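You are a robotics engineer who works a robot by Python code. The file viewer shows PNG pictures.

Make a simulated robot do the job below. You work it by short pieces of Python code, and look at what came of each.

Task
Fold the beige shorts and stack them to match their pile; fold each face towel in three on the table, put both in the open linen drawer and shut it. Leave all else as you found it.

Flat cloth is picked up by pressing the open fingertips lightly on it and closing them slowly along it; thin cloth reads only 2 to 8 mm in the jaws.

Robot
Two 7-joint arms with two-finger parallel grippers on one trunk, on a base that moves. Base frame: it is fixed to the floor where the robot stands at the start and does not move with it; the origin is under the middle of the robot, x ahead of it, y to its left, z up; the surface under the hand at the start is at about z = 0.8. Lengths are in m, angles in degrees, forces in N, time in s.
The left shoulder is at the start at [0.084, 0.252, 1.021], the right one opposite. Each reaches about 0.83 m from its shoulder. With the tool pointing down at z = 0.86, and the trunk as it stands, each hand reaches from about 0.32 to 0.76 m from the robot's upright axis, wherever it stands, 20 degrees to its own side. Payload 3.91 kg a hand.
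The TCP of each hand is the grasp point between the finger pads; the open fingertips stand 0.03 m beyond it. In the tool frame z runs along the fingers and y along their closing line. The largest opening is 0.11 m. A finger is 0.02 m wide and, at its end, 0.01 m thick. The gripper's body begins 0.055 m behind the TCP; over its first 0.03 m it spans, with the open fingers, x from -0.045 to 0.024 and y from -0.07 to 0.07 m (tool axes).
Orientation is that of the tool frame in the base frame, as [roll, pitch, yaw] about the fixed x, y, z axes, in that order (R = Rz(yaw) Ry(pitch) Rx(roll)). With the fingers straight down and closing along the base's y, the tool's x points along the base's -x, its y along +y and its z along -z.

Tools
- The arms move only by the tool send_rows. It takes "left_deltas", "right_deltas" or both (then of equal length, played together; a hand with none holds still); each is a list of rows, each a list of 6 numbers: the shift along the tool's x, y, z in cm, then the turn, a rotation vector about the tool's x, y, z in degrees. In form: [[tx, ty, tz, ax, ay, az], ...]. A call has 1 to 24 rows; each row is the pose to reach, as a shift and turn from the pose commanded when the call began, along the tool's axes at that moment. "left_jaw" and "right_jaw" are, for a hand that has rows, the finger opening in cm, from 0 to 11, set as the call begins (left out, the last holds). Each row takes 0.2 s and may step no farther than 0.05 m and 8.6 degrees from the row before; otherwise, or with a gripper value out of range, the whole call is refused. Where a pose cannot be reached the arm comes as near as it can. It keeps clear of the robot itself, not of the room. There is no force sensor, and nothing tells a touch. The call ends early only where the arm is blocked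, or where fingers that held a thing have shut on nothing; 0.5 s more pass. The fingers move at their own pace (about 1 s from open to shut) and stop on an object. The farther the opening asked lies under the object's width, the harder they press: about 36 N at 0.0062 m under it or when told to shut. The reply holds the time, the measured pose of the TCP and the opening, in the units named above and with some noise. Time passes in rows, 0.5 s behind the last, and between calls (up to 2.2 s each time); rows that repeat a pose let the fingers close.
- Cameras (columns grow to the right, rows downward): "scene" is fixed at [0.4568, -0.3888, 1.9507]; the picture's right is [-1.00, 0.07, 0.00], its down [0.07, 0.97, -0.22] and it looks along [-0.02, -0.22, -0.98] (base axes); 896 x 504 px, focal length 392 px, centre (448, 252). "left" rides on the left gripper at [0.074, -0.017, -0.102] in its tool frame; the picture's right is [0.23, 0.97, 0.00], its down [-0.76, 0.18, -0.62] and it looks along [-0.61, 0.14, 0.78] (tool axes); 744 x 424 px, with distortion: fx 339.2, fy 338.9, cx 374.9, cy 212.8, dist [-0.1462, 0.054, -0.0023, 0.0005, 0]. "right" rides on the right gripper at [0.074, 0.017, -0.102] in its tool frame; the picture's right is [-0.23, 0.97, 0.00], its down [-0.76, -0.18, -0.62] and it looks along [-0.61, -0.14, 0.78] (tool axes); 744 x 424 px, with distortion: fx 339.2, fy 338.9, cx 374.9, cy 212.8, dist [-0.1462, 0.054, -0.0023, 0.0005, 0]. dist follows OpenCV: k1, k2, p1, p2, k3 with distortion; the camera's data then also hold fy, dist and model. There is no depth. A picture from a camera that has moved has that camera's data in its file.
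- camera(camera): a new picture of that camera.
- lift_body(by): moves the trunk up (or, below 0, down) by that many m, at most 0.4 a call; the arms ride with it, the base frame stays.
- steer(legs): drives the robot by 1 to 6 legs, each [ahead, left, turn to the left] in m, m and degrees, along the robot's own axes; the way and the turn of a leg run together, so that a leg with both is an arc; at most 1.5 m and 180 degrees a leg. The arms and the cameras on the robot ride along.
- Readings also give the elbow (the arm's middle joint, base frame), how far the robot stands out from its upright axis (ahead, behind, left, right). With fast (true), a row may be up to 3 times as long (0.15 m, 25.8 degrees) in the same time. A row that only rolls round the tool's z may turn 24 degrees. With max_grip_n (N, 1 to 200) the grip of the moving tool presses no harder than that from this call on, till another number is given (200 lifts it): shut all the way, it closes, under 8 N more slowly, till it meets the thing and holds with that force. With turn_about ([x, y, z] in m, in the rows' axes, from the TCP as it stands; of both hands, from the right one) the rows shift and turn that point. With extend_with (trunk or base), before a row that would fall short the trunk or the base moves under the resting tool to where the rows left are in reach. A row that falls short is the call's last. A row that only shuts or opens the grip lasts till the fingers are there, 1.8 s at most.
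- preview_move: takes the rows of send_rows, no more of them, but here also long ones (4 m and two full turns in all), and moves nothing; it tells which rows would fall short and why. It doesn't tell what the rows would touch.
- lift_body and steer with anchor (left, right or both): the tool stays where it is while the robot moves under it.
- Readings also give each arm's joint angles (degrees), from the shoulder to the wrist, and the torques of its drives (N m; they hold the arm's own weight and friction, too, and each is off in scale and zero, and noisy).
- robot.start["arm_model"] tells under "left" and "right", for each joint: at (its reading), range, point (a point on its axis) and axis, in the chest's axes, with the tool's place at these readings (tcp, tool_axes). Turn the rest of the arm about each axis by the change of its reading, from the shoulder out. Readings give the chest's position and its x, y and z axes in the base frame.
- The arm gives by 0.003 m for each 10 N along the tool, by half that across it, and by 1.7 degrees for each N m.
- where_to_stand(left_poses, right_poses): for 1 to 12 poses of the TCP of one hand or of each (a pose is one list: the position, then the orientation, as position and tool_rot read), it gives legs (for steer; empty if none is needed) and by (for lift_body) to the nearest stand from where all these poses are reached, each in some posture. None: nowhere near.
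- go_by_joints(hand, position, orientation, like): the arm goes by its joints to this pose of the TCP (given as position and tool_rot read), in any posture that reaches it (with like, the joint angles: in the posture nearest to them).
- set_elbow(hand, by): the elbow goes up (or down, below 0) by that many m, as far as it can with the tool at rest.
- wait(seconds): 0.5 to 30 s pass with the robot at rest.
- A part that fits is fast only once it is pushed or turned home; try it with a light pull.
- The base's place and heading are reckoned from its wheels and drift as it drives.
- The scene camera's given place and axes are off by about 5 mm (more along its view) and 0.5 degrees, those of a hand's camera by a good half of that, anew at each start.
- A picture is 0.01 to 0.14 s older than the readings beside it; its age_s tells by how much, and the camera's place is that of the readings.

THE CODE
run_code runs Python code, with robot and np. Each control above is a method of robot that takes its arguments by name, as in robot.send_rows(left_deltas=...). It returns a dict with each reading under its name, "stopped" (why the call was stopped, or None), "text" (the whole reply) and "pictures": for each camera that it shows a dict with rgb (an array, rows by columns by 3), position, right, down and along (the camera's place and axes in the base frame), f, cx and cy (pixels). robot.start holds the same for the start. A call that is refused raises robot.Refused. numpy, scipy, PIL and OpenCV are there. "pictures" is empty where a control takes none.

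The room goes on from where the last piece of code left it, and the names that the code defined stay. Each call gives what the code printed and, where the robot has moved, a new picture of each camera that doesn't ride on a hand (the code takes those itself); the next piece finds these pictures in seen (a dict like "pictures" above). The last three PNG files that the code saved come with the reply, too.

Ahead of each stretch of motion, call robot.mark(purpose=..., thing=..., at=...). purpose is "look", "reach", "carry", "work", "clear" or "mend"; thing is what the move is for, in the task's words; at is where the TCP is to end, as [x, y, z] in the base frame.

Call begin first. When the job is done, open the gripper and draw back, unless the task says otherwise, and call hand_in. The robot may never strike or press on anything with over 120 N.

Request:
begin()

```text
The code runs in /workdir/runs/start0.
t: 0.0
left_position: [0.4979, -0.0054, 0.94]
left_tool_rot: [-179.8, -0.1, 179.8]
left_finger_gap: 0.1102
left_joint angles: [134.8, 11.2, -84.4, 88.7, 100.1, -97.6, 78.6]
left_joint torques: [17.24, -0.59, 7.92, -1.29, -0.03, -0.12, -0.03]
left_elbow: [0.4099, 0.2869, 1.0841]
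right_position: [0.4294, -0.4275, 1.0021]
right_tool_rot: [-179.9, 0.0, 179.5]
right_finger_gap: 0.1102
right_joint angles: [22.6, 117.0, 23.8, 108.5, 118.0, -90.8, 27.6]
right_joint torques: [8.78, 12.84, 7.31, -3.24, 0.07, -0.09, 0.1]
right_elbow: [0.144, -0.543, 1.174]
trunk travel left (down, up): [-0.282, 0.233]
robot x, y, heading: [-0.0013, 0.0007, -0.2]
stands out: [0.54, 0.32, 0.35, 0.62]
chest position: [0.0672, 0.0, 1.0327]
chest axes: [[0.8234, 0.0, -0.5674], [0.0, 1.0, 0.0], [0.5674, 0.0, 0.8234]]
at 0 s; pictures: scene
```

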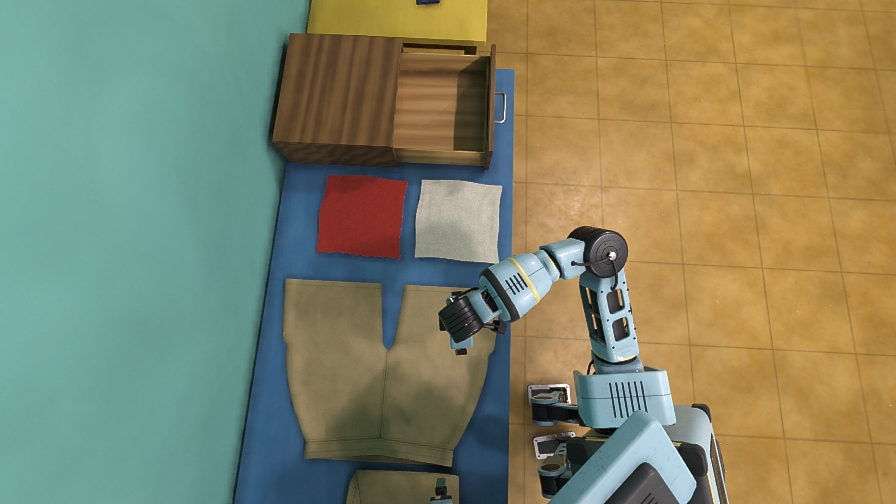

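```python
import os, pickle
from PIL import Image
print(robot.start.keys())
print(robot.start['arm_model'])
print({k:(v if k!='rgb' else v.shape) for k,v in robot.start['pictures']['scene'].items()})
P={}
for c in ['scene','left','right']:
    r=robot.camera(camera=c)
    p=r['pictures'][c]
    P[c]=p
    print(c,{k:(v if k!='rgb' else v.shape) for k,v in p.items()})
Image.fromarray(P['left']['rgb']).resize((1488,848),Image.LANCZOS).save('l.png')
Image.fromarray(P['right']['rgb']).resize((1488,848),Image.LANCZOS).save('r.png')
Image.fromarray(P['scene']['rgb']).crop((200,0,600,504)).resize((1200,1512),Image.LANCZOS).save('s.png')
print(r['text'])
```

```text
dict_keys(['stopped', 'text', 't', 'left_position', 'left_tool_rot', 'left_finger_gap', 'left_joint angles', 'left_joint torques', 'left_elbow', 'right_position', 'right_tool_rot', 'right_finger_gap', 'right_joint angles', 'right_joint torques', 'right_elbow', 'trunk travel left (down, up)', 'robot x, y, heading', 'stands out', 'chest position', 'chest axes', 'pictures', 'arm_model'])
{'left': {'at': [134.83, 11.16, -84.37, 88.72, 100.13, -97.62, 78.6], 'range': [[-66.0, 170.0], [-23.0, 147.0], [-147.0, 147.0], [2.0, 144.0], [-164.0, 164.0], [-115.0, 115.0], [-172.0, 172.0]], 'point': [[0.02, 0.182, 0.0], [0.02, 0.252, 0.0], [0.0895, 0.2713, 0.0691], [0.2536, 0.2871, 0.2364], [0.2825, 0.1981, 0.2787], [0.2999, -0.0049, 0.3248], [0.331, -0.0051, 0.2795]], 'axis': [[0.0, -1.0, 0.0], [-0.705, 0.0, 0.7092], [-0.6958, -0.1936, -0.6917], [0.7151, -0.0963, -0.6923], [-0.0829, 0.9718, -0.2209], [-0.809, -0.1951, -0.5544], [-0.5657, 0.0026, 0.8246]], 'slides': [False, False, False, False, False, False, False], 'tcp': [0.4074, -0.0054, 0.1681], 'tool_axes': [[-0.8246, 0.0027, -0.5657], [0.0037, 1.0, -0.0007], [0.5657, -0.0026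, -0.8246]]}, 'right': {'at': [22.63, 116.96, 23.77, 108.47, 118.03, -90.8, 27.64], 'range': [[-66.0, 170.0], [-23.0, 147.0], [-147.0, 147.0], [2.0, 144.0], [-164.0, 164.0], [-115.0, 115.0], [-172.0, 172.0]], 'point': [[0.02, -0.182, 0.0], [0.02, -0.252, 0.0], [0.0026, -0.341, 0.0418], [-0.0169, -0.5431, 0.1598], [0.0562, -0.522, 0.2289], [0.2077, -0.4268, 0.3367], [0.2389, -0.4269, 0.2914]], 'axis': [[0.0, -1.0, 0.0], [-0.923, 0.0, -0.3848], [-0.1745, -0.8913, 0.4185], [-0.6859, 0.4149, 0.5978], [0.7254, 0.4557, 0.5159], [0.3738, -0.8901, 0.2606], [0.5679, -0.0026, -0.8231]], 'slides': [False, False, False, False, False, False, False], 'tcp': [0.3156, -0.4273, 0.1803], 'tool_axes': [[-0.8231, 0.0093, -0.5679], [0.0091, 1.0, 0.0032], [0.5679, -0.0026, -0.8231]]}}
{'position': array([ 0.4568, -0.3888,  1.9507]), 'right': array([-0.9973,  0.074 ,  0.    ]), 'down': array([ 0.0722,  0.9736, -0.2164]), 'along': array([-0.016 , -0.2159, -0.9763]), 'f': 392.0, 'cx': 448.0, 'cy': 252.0, 'age_s': 0.052, 'rgb': (504, 896, 3)}
scene {'position': array([ 0.4568, -0.3888,  1.9507]), 'right': array([-0.9973,  0.074 ,  0.    ]), 'down': array([ 0.0722,  0.9736, -0.2164]), 'along': array([-0.016 , -0.2159, -0.9763]), 'f': 392.0, 'cx': 448.0, 'cy': 252.0, 'age_s': 0.052, 'rgb': (504, 896, 3)}
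left {'position': array([ 0.4248, -0.023 ,  1.0425]), 'right': array([-0.2235,  0.9746, -0.0025]), 'down': array([0.7628, 0.1765, 0.6221]), 'along': array([ 0.6068,  0.1372, -0.783 ]), 'f': 339.2, 'cx': 374.9, 'cy': 212.8, 'fy': 338.9, 'dist': array([-0.1462,  0.054 , -0.0023,  0.0005,  0.    ]), 'model': 'radial', 'age_s': 0.027, 'rgb': (424, 744, 3)}
right {'position': array([ 0.3549, -0.4096,  1.1045]), 'right': array([ 0.2372,  0.9715, -0.0023]), 'down': array([ 0.7586, -0.1839,  0.6251]), 'along': array([ 0.6068, -0.1499, -0.7806]), 'f': 339.2, 'cx': 374.9, 'cy': 212.8, 'fy': 338.9, 'dist': array([-0.1462,  0.054 , -0.0023,  0.0005,  0.    ]), 'model': 'radial', 'age_s': 0.025, 'rgb': (424, 744, 3)}
taken
at 0 s; pictures: l.png, r.png, s.png
```

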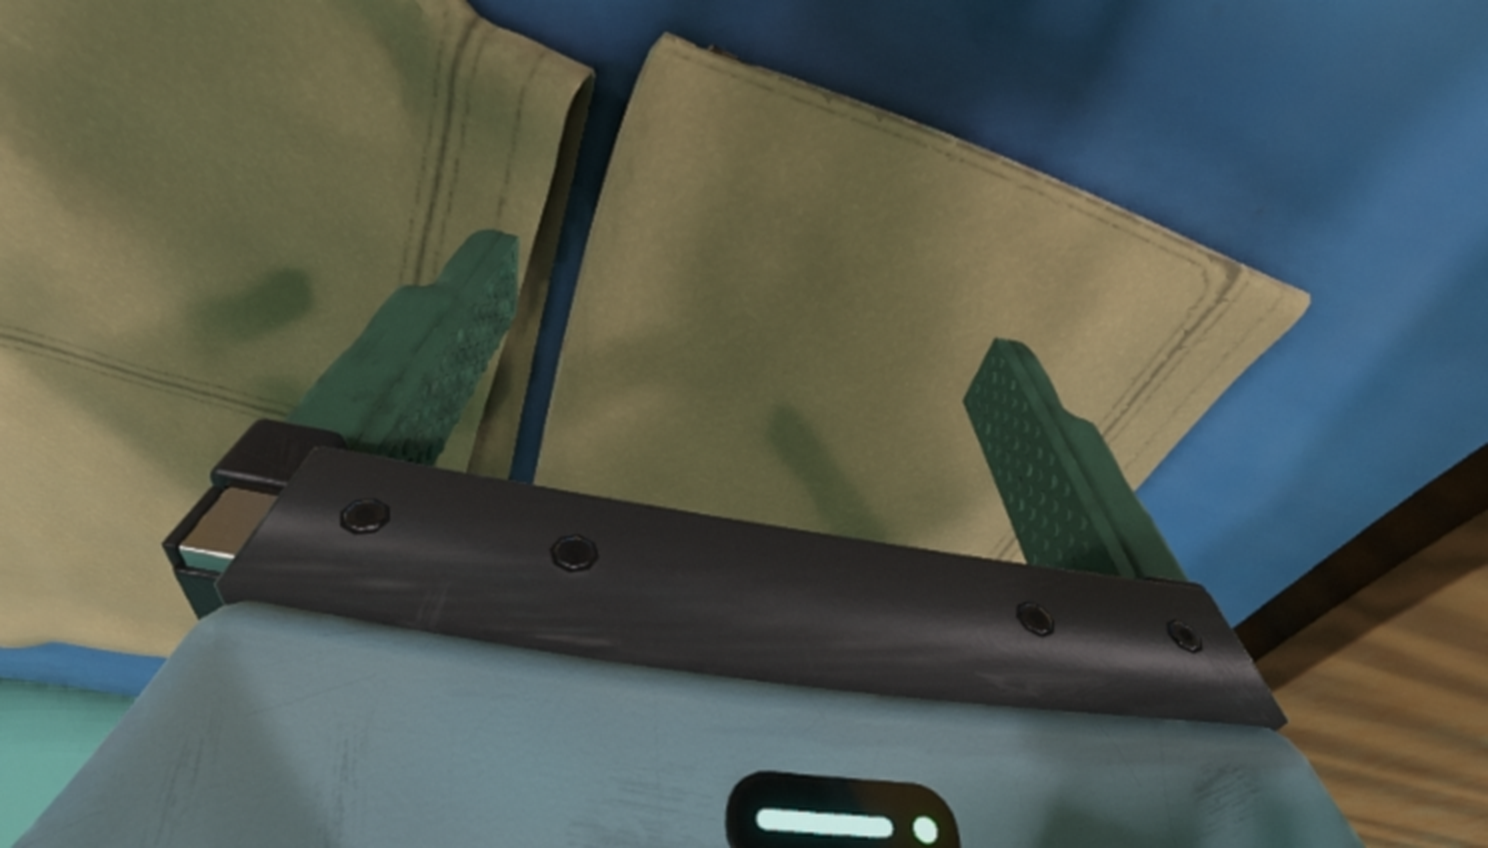

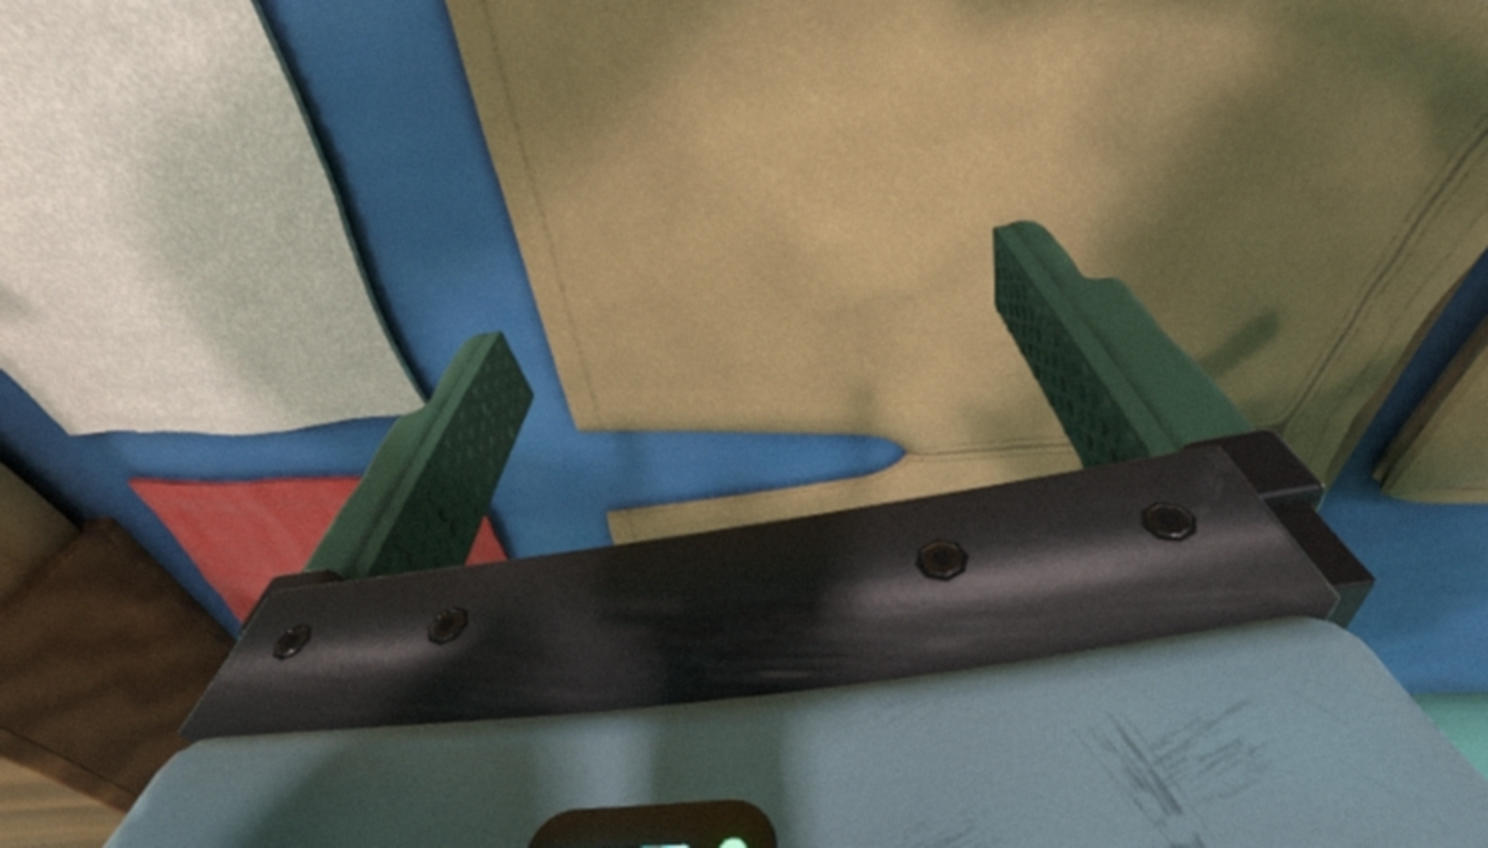

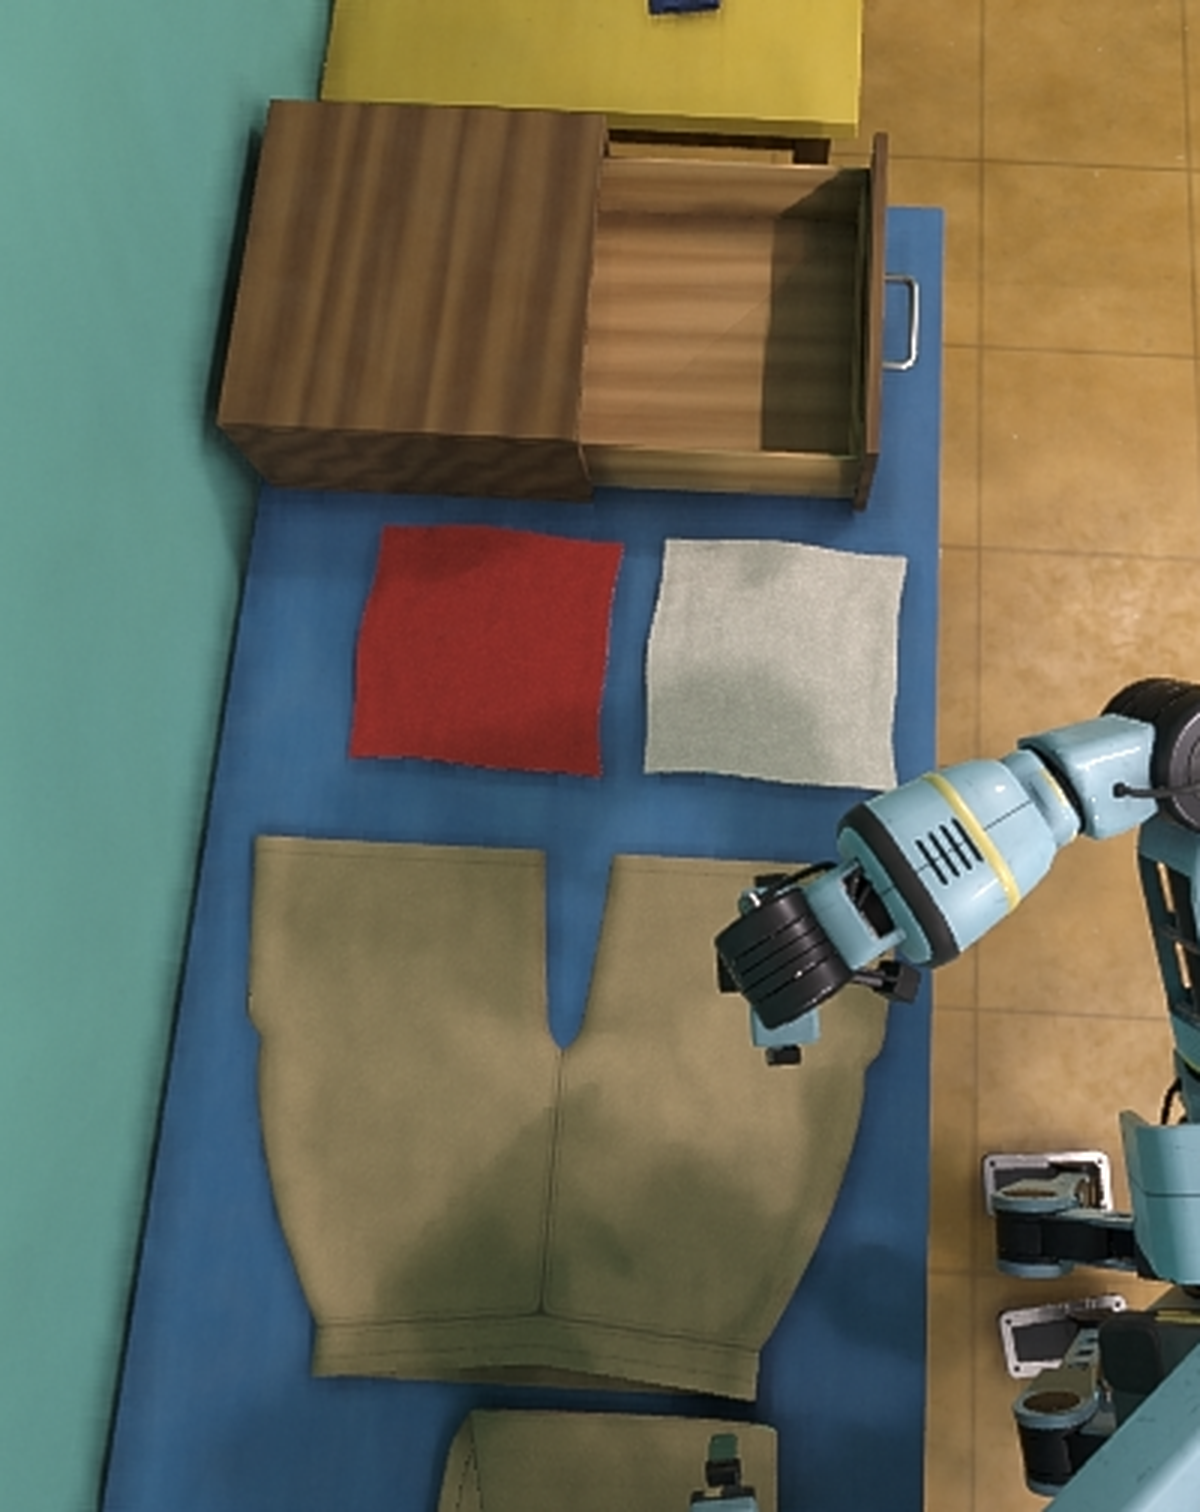

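```python
import cv2
from scipy.spatial.transform import Rotation as Rot
np.set_printoptions(precision=4,suppress=True)
def proj(p,X):
    X=np.asarray(X,float); d=X-p['position']
    x=d@p['right']; y=d@p['down']; z=d@p['along']
    x=x/z; y=y/z
    if 'dist' in p:
        k1,k2,p1,p2,k3=p['dist']; r2=x*x+y*y
        s=1+k1*r2+k2*r2*r2+k3*r2**3
        x,y=x*s+2*p1*x*y+p2*(r2+2*x*x), y*s+p1*(r2+2*y*y)+2*p2*x*y
    u=p['cx']+p['f']*x; v=p['cy']+p.get('fy',p['f'])*y
    u=np.where(z>0,u,-1e4)
    return np.stack([u,v],-1)
def ray(p,u,v):
    if 'dist' in p:
        K=np.array([[p['f'],0,p['cx']],[0,p['fy'],p['cy']],[0,0,1]])
        x,y=cv2.undistortPointsIter(np.array([[[u,v]]],float),K,np.array(p['dist'],float),None,None,(3,100,1e-9))[0,0]
    else:
        x=(u-p['cx'])/p['f']; y=(v-p['cy'])/p['f']
    d=x*p['right']+y*p['down']+p['along']
    return d/np.linalg.norm(d)
def hit(p,u,v,z=0.8):
    d=ray(p,u,v); return p['position']+d*(z-p['position'][2])/d[2]
def tri(obs):
    A=np.zeros((3,3));b=np.zeros(3)
    for p,u,v in obs:
        d=ray(p,u,v);M=np.eye(3)-np.outer(d,d);A+=M;b+=M@p['position']
    X=np.linalg.solve(A,b)
    return X,[np.round(proj(p,X)-[u,v],1) for p,u,v in obs]
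def ortho(p,x0,x1,y0,y1,z=0.8,s=1500,grid=0.05,name=None,marks=[]):
    # picture: up = +x, left=+y (robot's view)
    W=int((y1-y0)*s);H=int((x1-x0)*s)
    yy=y1-np.arange(W)/s; xx=x1-np.arange(H)/s
    Y,X=np.meshgrid(yy,xx)
    uv=proj(p,np.stack([X,Y,np.full_like(X,z)],-1)).astype(np.float32)
    im=cv2.remap(p['rgb'],uv[...,0],uv[...,1],cv2.INTER_CUBIC)
    im=np.ascontiguousarray(im)
    if grid:
        ov=im.copy()
        for x in np.arange(np.ceil(x0/grid)*grid,x1,grid):
            r=int(round((x1-x)*s)); cv2.line(ov,(0,r),(W,r),(255,255,255),1); cv2.putText(im,'%.2f'%x,(2,r-2),0,0.45,(255,255,0),1);cv2.putText(ov,'%.2f'%x,(2,r-2),0,0.45,(255,255,0),1)
        for y in np.arange(np.ceil(y0/grid)*grid,y1,grid):
            c=int(round((y1-y)*s)); cv2.line(ov,(c,0),(c,H),(255,255,255),1); cv2.putText(im,'%.2f'%y,(c+2,12),0,0.45,(255,255,0),1);cv2.putText(ov,'%.2f'%y,(c+2,12),0,0.45,(255,255,0),1)
        im=cv2.addWeighted(im,0.75,ov,0.25,0)
    for m in marks:
        cv2.circle(im,(int((y1-m[1])*s),int((x1-m[0])*s)),4,(255,0,255),1)
    if name: Image.fromarray(im).save(name)
    return im
ortho(P['scene'],0.2,1.1,-1.4,0.2,s=1000,name='o1.png')
ortho(P['left'],0.25,1.0,-0.3,0.5,s=1400,name='o2.png')
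ortho(P['right'],0.25,1.1,-1.0,0.1,s=1200,name='o3.png')
```

```text
at 0 s; pictures: o1.png, o2.png, o3.png
```

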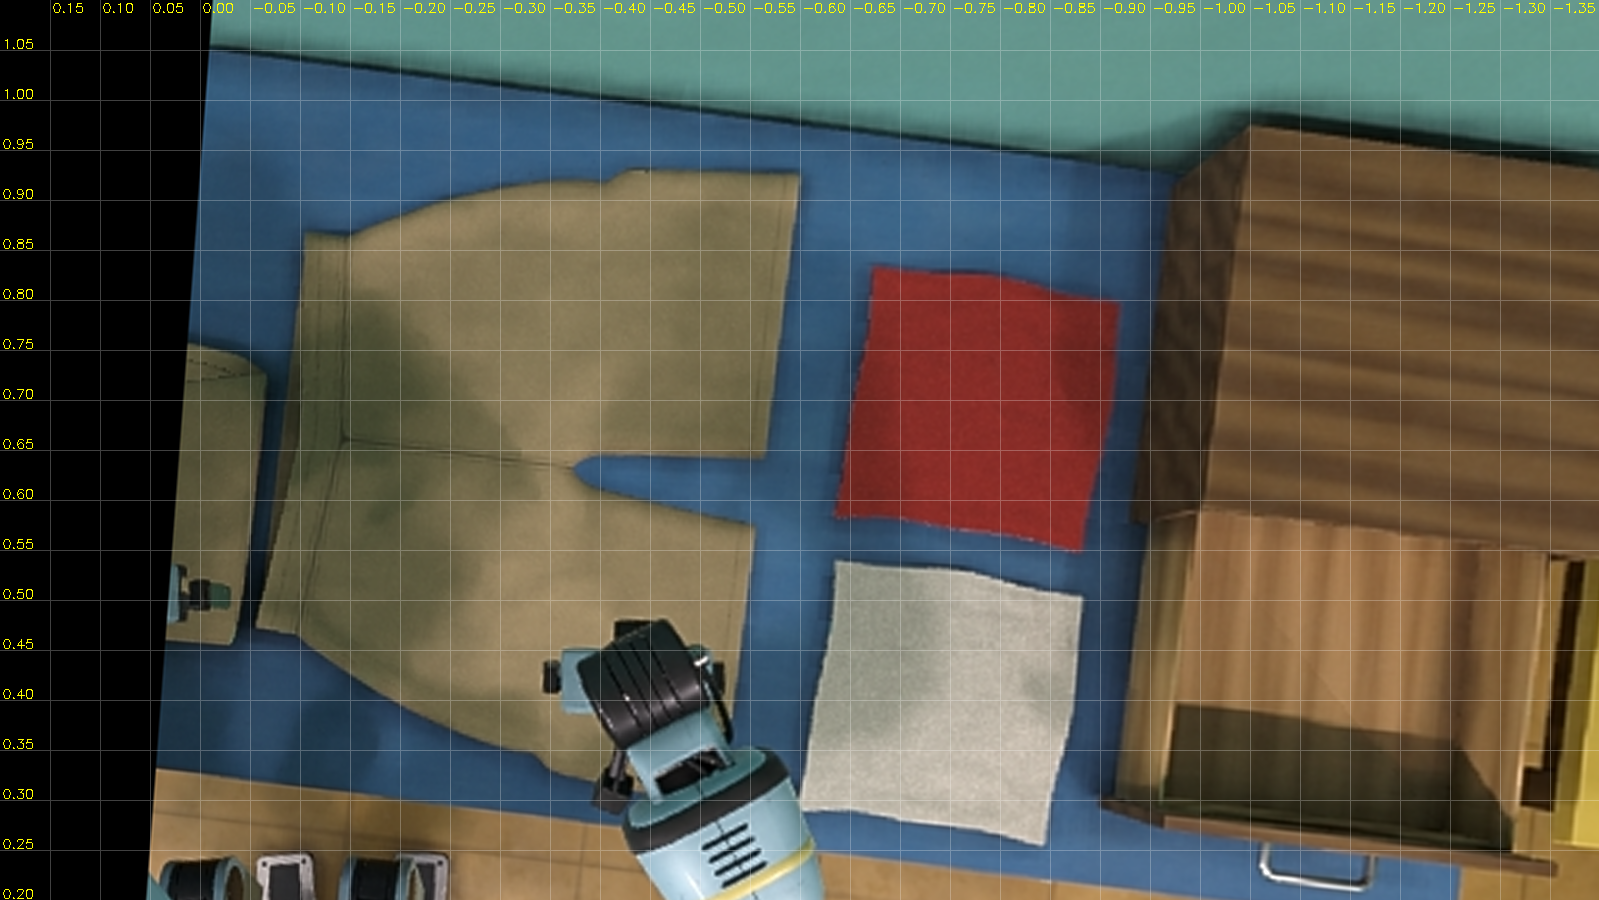

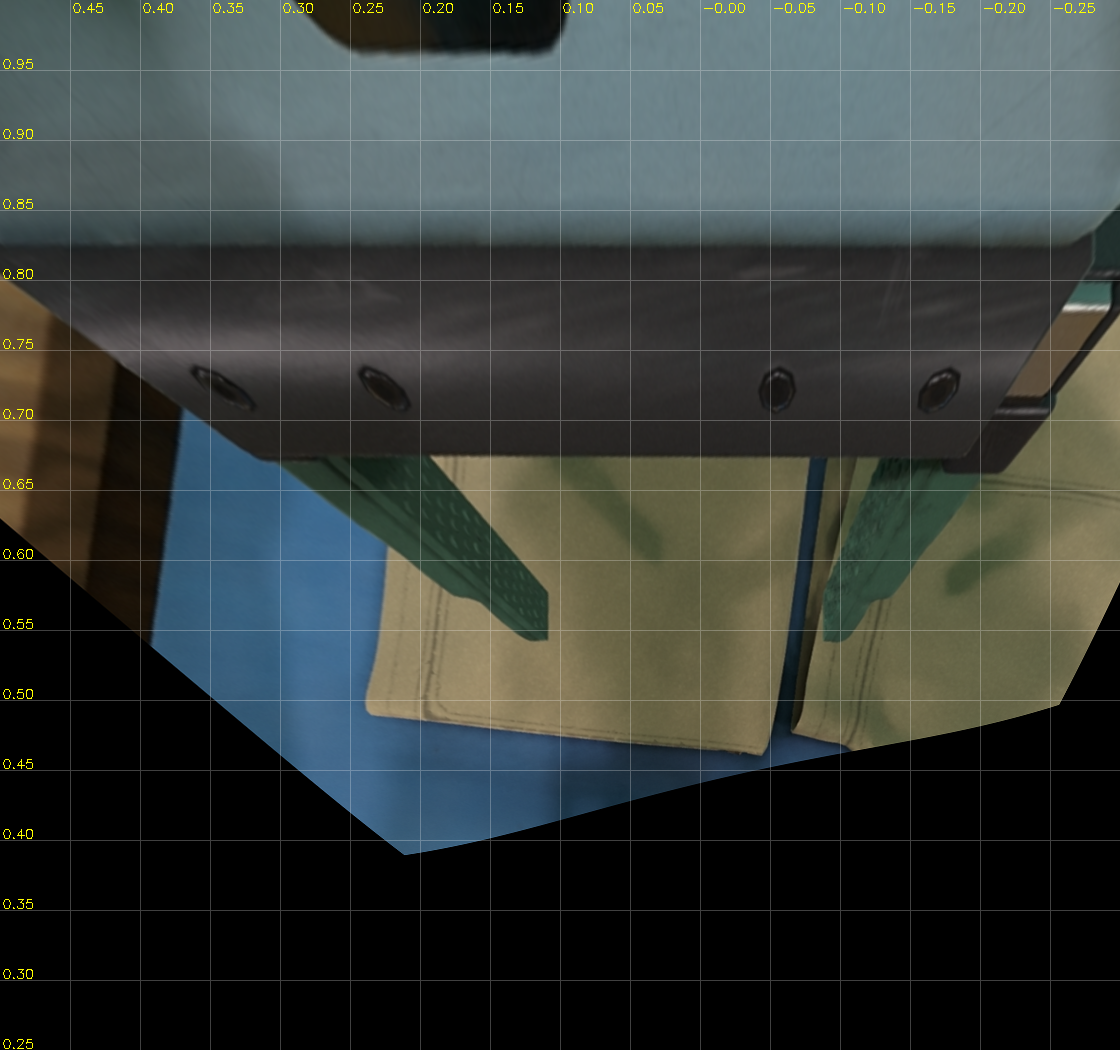

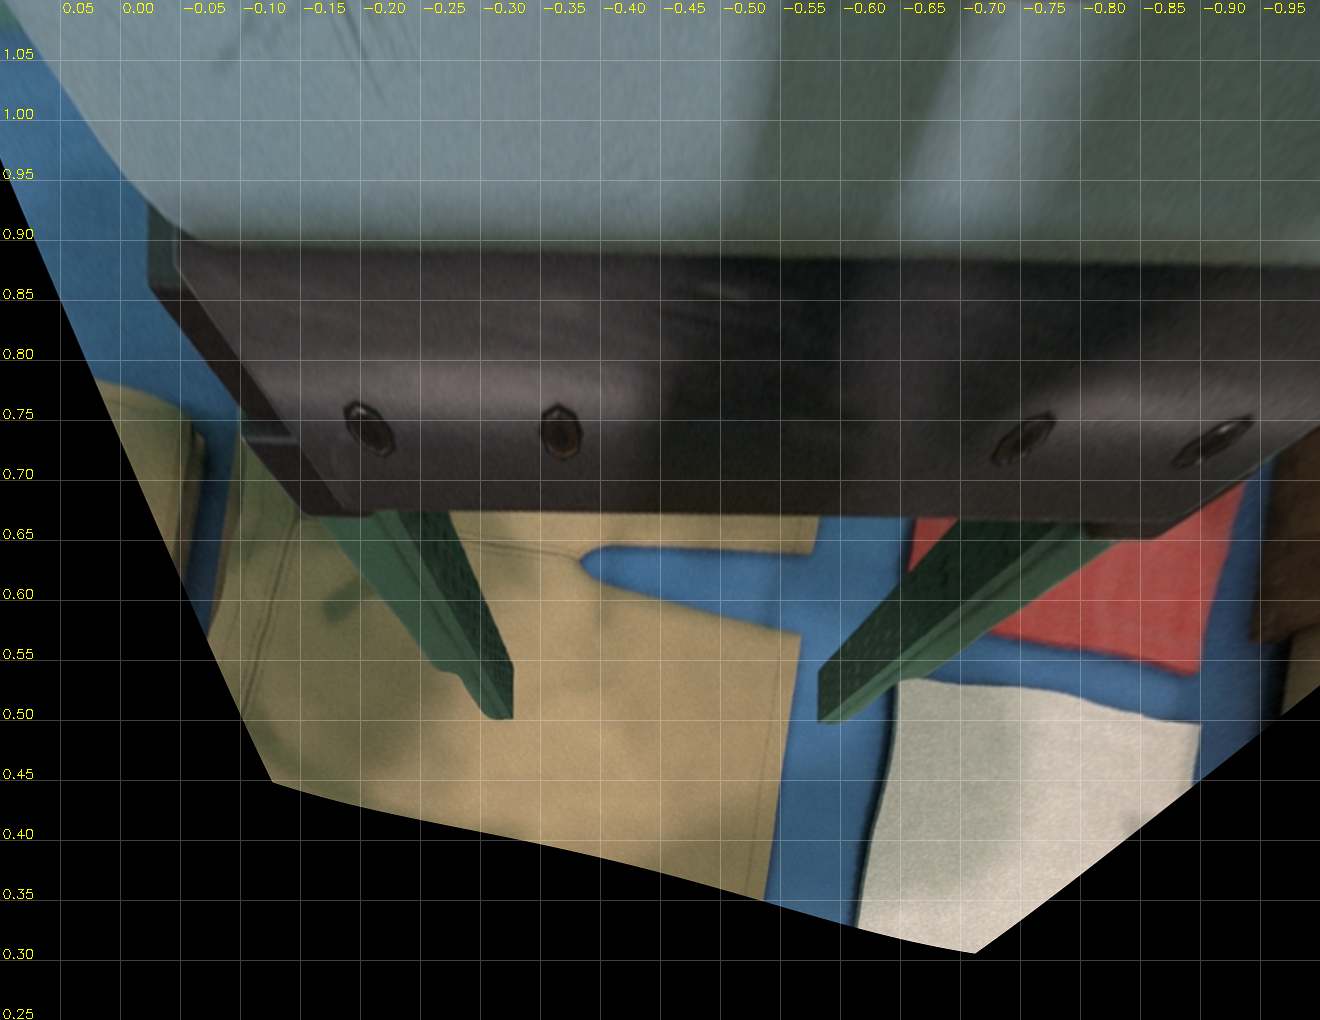

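```python
S=P['scene']
for nm,(u,v) in dict(e1=(508,500),e2=(512.3,200),e3=(514.5,70),b1=(234,500),b2=(285,165)).items(): print(nm,hit(S,u,v))
for z in [0.0,0.1,0.4,0.6]:
    print(z,hit(S,527,385,z),hit(S,531,408,z),hit(S,538,478,z))
for z in [0.8,0.9,1.0]:
    print(z,hit(S,575,380,z),hit(S,570,470,z))
for pos in [[0.93,-0.55,0.83],[0.85,-0.5,0.83],[0.8,-0.3,0.83]]:
  for pit in [0,30,50]:
    R=Rot.from_euler('y',-pit,degrees=True)*Rot.from_euler('xyz',[180,0,180],degrees=True)
    r=robot.where_to_stand(right_poses=[pos+list(R.as_euler('xyz',degrees=True))])
    print(pos,pit,R.as_matrix()[:,2],r['text'])
Image.fromarray(S['rgb']).crop((480,300,780,504)).resize((1500,1020),Image.LANCZOS).save('s.png')
```

```text
e1 [0.3297 0.0364 0.8   ]
e2 [ 0.2271 -0.7931  0.8   ]
e3 [ 0.1695 -1.2499  0.8   ]
b1 [ 1.0503 -0.017   0.8   ]
b2 [ 0.9312 -0.9624  0.8   ]
0.0 [ 0.0991 -0.1484 -0.    ] [ 0.0925 -0.045   0.    ] [0.0965 0.2532 0.    ]
0.1 [ 0.1174 -0.1608  0.1   ] [ 0.1111 -0.0627  0.1   ] [0.115  0.2203 0.1   ]
0.4 [ 0.1724 -0.1977  0.4   ] [ 0.1672 -0.1155  0.4   ] [0.1704 0.1216 0.4   ]
0.6 [ 0.2091 -0.2224  0.6   ] [ 0.2045 -0.1508  0.6   ] [0.2073 0.0558 0.6   ]
0.8 [ 0.11   -0.2503  0.8   ] [ 0.1565 -0.023   0.8   ]
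0.9 [ 0.1401 -0.2624  0.9   ] [ 0.1826 -0.0548  0.9   ]
1.0 [ 0.1703 -0.2744  1.    ] [ 0.2087 -0.0866  1.    ]
[0.93, -0.55, 0.83] 0 [ 0.  0. -1.] legs: [[0.15, -0.3, 0.0], [0.0, 0.0, 30.0]]
by: 0.1
[0.93, -0.55, 0.83] 30 [ 0.5    0.    -0.866] legs: [[0.15, -0.3, 0.0], [0.0, 0.0, 30.0]]
by: 0.1
[0.93, -0.55, 0.83] 50 [ 0.766   0.     -0.6428] legs: [[0.15, -0.225, 0.0], [0.0, 0.0, 15.0]]
by: 0.0
[0.85, -0.5, 0.83] 0 [ 0.  0. -1.] legs: [[0.225, -0.075, 0.0], [0.0, 0.0, 15.0]]
by: 0.1
[0.85, -0.5, 0.83] 30 [ 0.5    0.    -0.866] legs: [[0.225, 0.0, 0.0]]
by: 0.0
[0.85, -0.5, 0.83] 50 [ 0.766   0.     -0.6428] legs: [[0.15, -0.075, 0.0]]
by: 0.0
[0.8, -0.3, 0.83] 0 [ 0.  0. -1.] legs: [[0.225, 0.0, 0.0]]
by: 0.0
[0.8, -0.3, 0.83] 30 [ 0.5    0.    -0.866] legs: [[0.15, 0.0, 0.0]]
by: 0.0
[0.8, -0.3, 0.83] 50 [ 0.766   0.     -0.6428] legs: [[0.075, 0.0, 0.0]]
by: 0.0
at 0 s; pictures: scene, s.png
```

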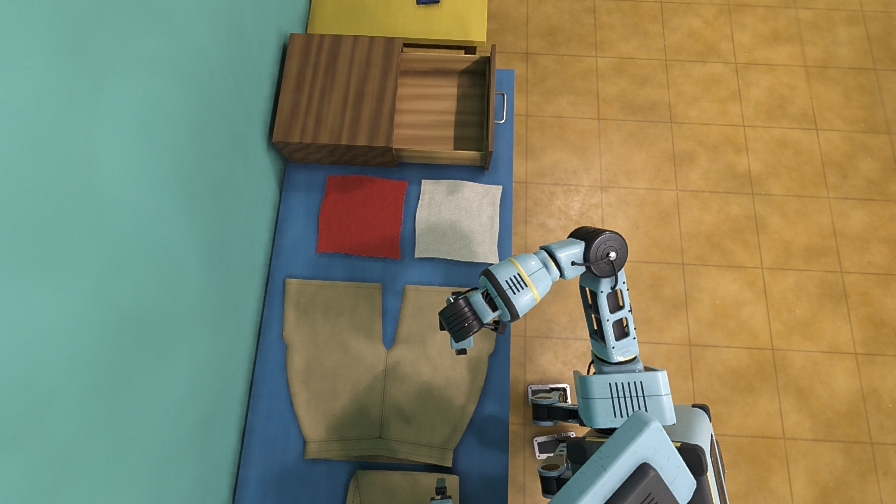

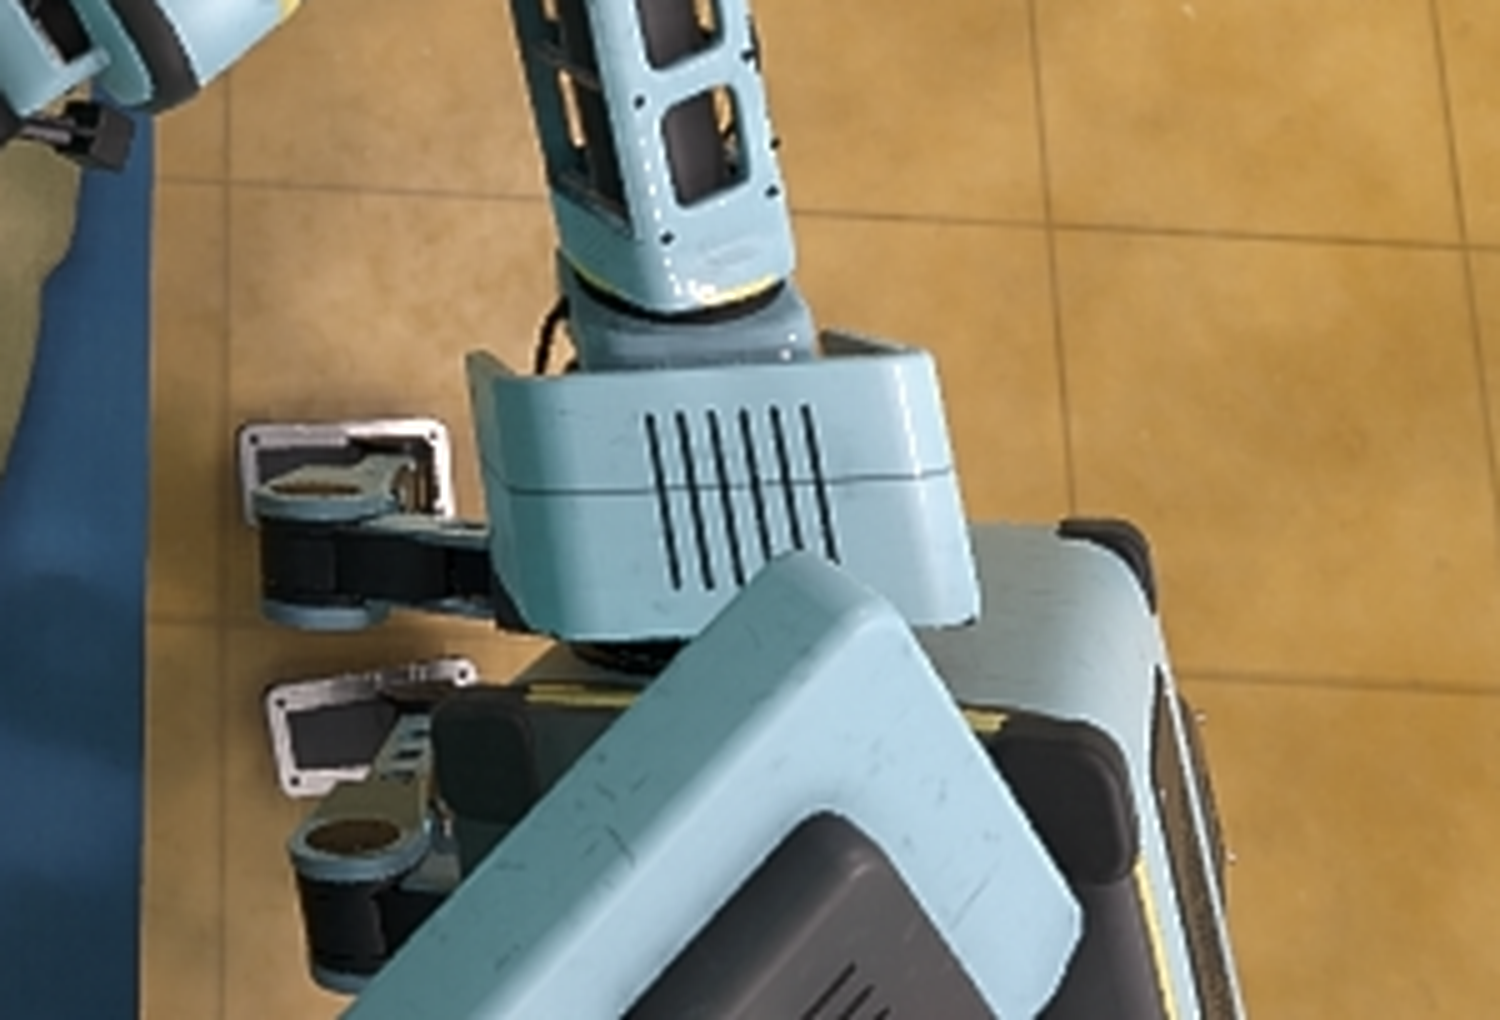

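```python
for x in [0.85,0.9,0.95,1.0,1.05,1.1,1.2,1.4]:
    r=robot.where_to_stand(right_poses=[[x,-0.45,0.83,180,0,180]],left_poses=[[x,0.05,0.83,180,0,180]])
    print(x,r['text'].replace('\n',' '))
AM=robot.start['arm_model']
def fk(hand,q):
    m=AM[hand]; R=np.eye(3); t=np.zeros(3); pts=[];axs=[]
    for i in range(7):
        a=R@np.array(m['axis'][i]); a/=np.linalg.norm(a); p=R@np.array(m['point'][i])+t
        pts.append(p);axs.append(a)
        Ri=Rot.from_rotvec(a*np.radians(q[i]-m['at'][i])).as_matrix()
        R=Ri@R; t=Ri@(t-p)+p
    return R@np.array(m['tcp'])+t, R@np.array(m['tool_axes']).T, np.array(pts),np.array(axs)
def chest(r): return np.array(r['chest position']),np.array(r['chest axes']).T
def jac(r,hand):
    c,C=chest(r); p,R,pts,axs=fk(hand,r[hand+'_joint angles'])
    J=np.array([np.r_[C@np.cross(a,p-q),C@a] for q,a in zip(pts,axs)]).T
    return J
r=robot.start
for h in ['left','right']:
    c,C=chest(r); p,R,pts,axs=fk(h,r[h+'_joint angles']); print(c+C@p, Rot.from_matrix(C@R).as_euler('xyz',degrees=True)); print((c+pts@C.T))
print(robot.preview_move(right_deltas=[[-35,0,17,0,0,0]])['text'])
print(robot.preview_move(right_deltas=[[13,0,5,0,0,0]])['text'])
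```

```text
0.85 legs: [[0.225, -0.075, 0.0]] by: 0.0
0.9 legs: [[0.225, -0.075, 0.0]] by: 0.0
0.95 legs: None by: None
1.0 legs: None by: None
1.05 legs: None by: None
1.1 legs: None by: None
1.2 legs: None by: None
1.4 legs: None by: None
[ 0.4984 -0.0051  0.9396] [-179.8528   -0.1237  179.9148]
[[ 0.0837  0.182   1.0214]
 [ 0.0837  0.252   1.0214]
 [ 0.1801  0.2714  1.0388]
 [ 0.4102  0.2873  1.0833]
 [ 0.4581  0.1984  1.1016]
 [ 0.4988 -0.0046  1.1296]
 [ 0.4987 -0.0048  1.0747]]
[ 0.4294 -0.4272  1.0021] [-179.7834    0.0325  179.5546]
[[ 0.0837 -0.182   1.0214]
 [ 0.0837 -0.252   1.0214]
 [ 0.0931 -0.341   1.0657]
 [ 0.1441 -0.543   1.174 ]
 [ 0.2435 -0.5218  1.1894]
 [ 0.4293 -0.4264  1.1921]
 [ 0.4293 -0.4266  1.1371]]
right hand would fall short: row 1 (row 1: joint 2 at its end (1 is at the shoulder); short by 0.107 m and 0.0 degrees; no clear posture reaches the last pose from here; it does with the base 0.2 m ahead and 0.0 to the left; with extend_with the robot looks for a place from which the rows are in reach)
every row is in reach
at 0 s; pictures: scene
```

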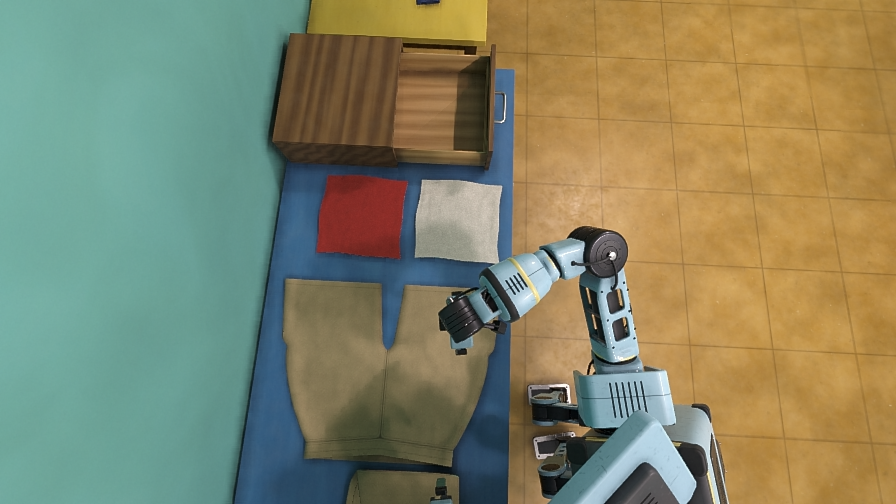

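```python
for pos in [[0.5,-1.3],[0.7,-1.1],[0.8,-0.8],[-0.9,-0.3],[0.97,-0.45],[1.0,-0.45],[1.03,-0.45],[1.06,-0.45]]:
    r=robot.where_to_stand(right_poses=[pos+[0.95 if pos[1]<-1 else 0.83,180,0,180]])
    print(pos,r['text'].replace('\n',' '))
TH=np.radians(-7.2)
U=np.array([np.cos(TH),np.sin(TH),0]);V=np.array([-np.sin(TH),np.cos(TH),0]);Z=np.array([0,0,1.])
def T2B(u,v,z): return u*U+v*V+z*Z
def B2T(p): p=np.asarray(p); return np.array([p@U,p@V,p[2]])
def tortho(p,u0,u1,v0,v1,z=0.8,s=1500,grid=0.05,name=None,marks=[],gain=1.0):
    q=dict(p)
    for k in ['position','right','down','along']: q[k]=B2T(p[k])
    if gain!=1: q['rgb']=np.clip(p['rgb']*gain,0,255).astype(np.uint8)
    return ortho(q,u0,u1,v0,v1,z,s,grid,name,marks)
# scene camera corrected to agree with the hand cameras
SC={k:S[k].copy() for k in ['position','right','down','along']}
dR=Rot.from_rotvec([-0.0085,0.001,0]).as_matrix()
for k in ['right','down','along']: SC[k]=dR@SC[k]
def scene(n=1):
    ims=[]
    for i in range(n):
        p=robot.camera(camera='scene')['pictures']['scene']; ims.append(p['rgb'].astype(float))
    p=dict(p); p.update(SC); p['rgb']=np.mean(ims,0).round().astype(np.uint8); return p
def cam(h): return robot.camera(camera=h)['pictures'][h]
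S0=scene(4)
tortho(S0,0.28,1.08,-0.9,0.15,z=0.805,s=1400,name='o1.png')
tortho(P['left'],0.35,0.75,-0.2,0.45,z=0.805,s=2000,name='o2.png')
tortho(P['right'],0.35,0.85,-0.9,0.15,z=0.805,s=1400,name='o3.png');
```

```text
[0.5, -1.3] legs: [[0.15, -0.675, 0.0]] by: 0.0
[0.7, -1.1] legs: [[0.15, -0.675, 0.0]] by: 0.0
[0.8, -0.8] legs: [[0.225, -0.375, 0.0]] by: 0.1
[-0.9, -0.3] legs: [[-0.525, 0.0, 0.0]] by: 0.0
[0.97, -0.45] legs: None by: None
[1.0, -0.45] legs: None by: None
[1.03, -0.45] legs: None by: None
[1.06, -0.45] legs: None by: None
at 0 s; pictures: scene, o1.png, o2.png, o3.png
```

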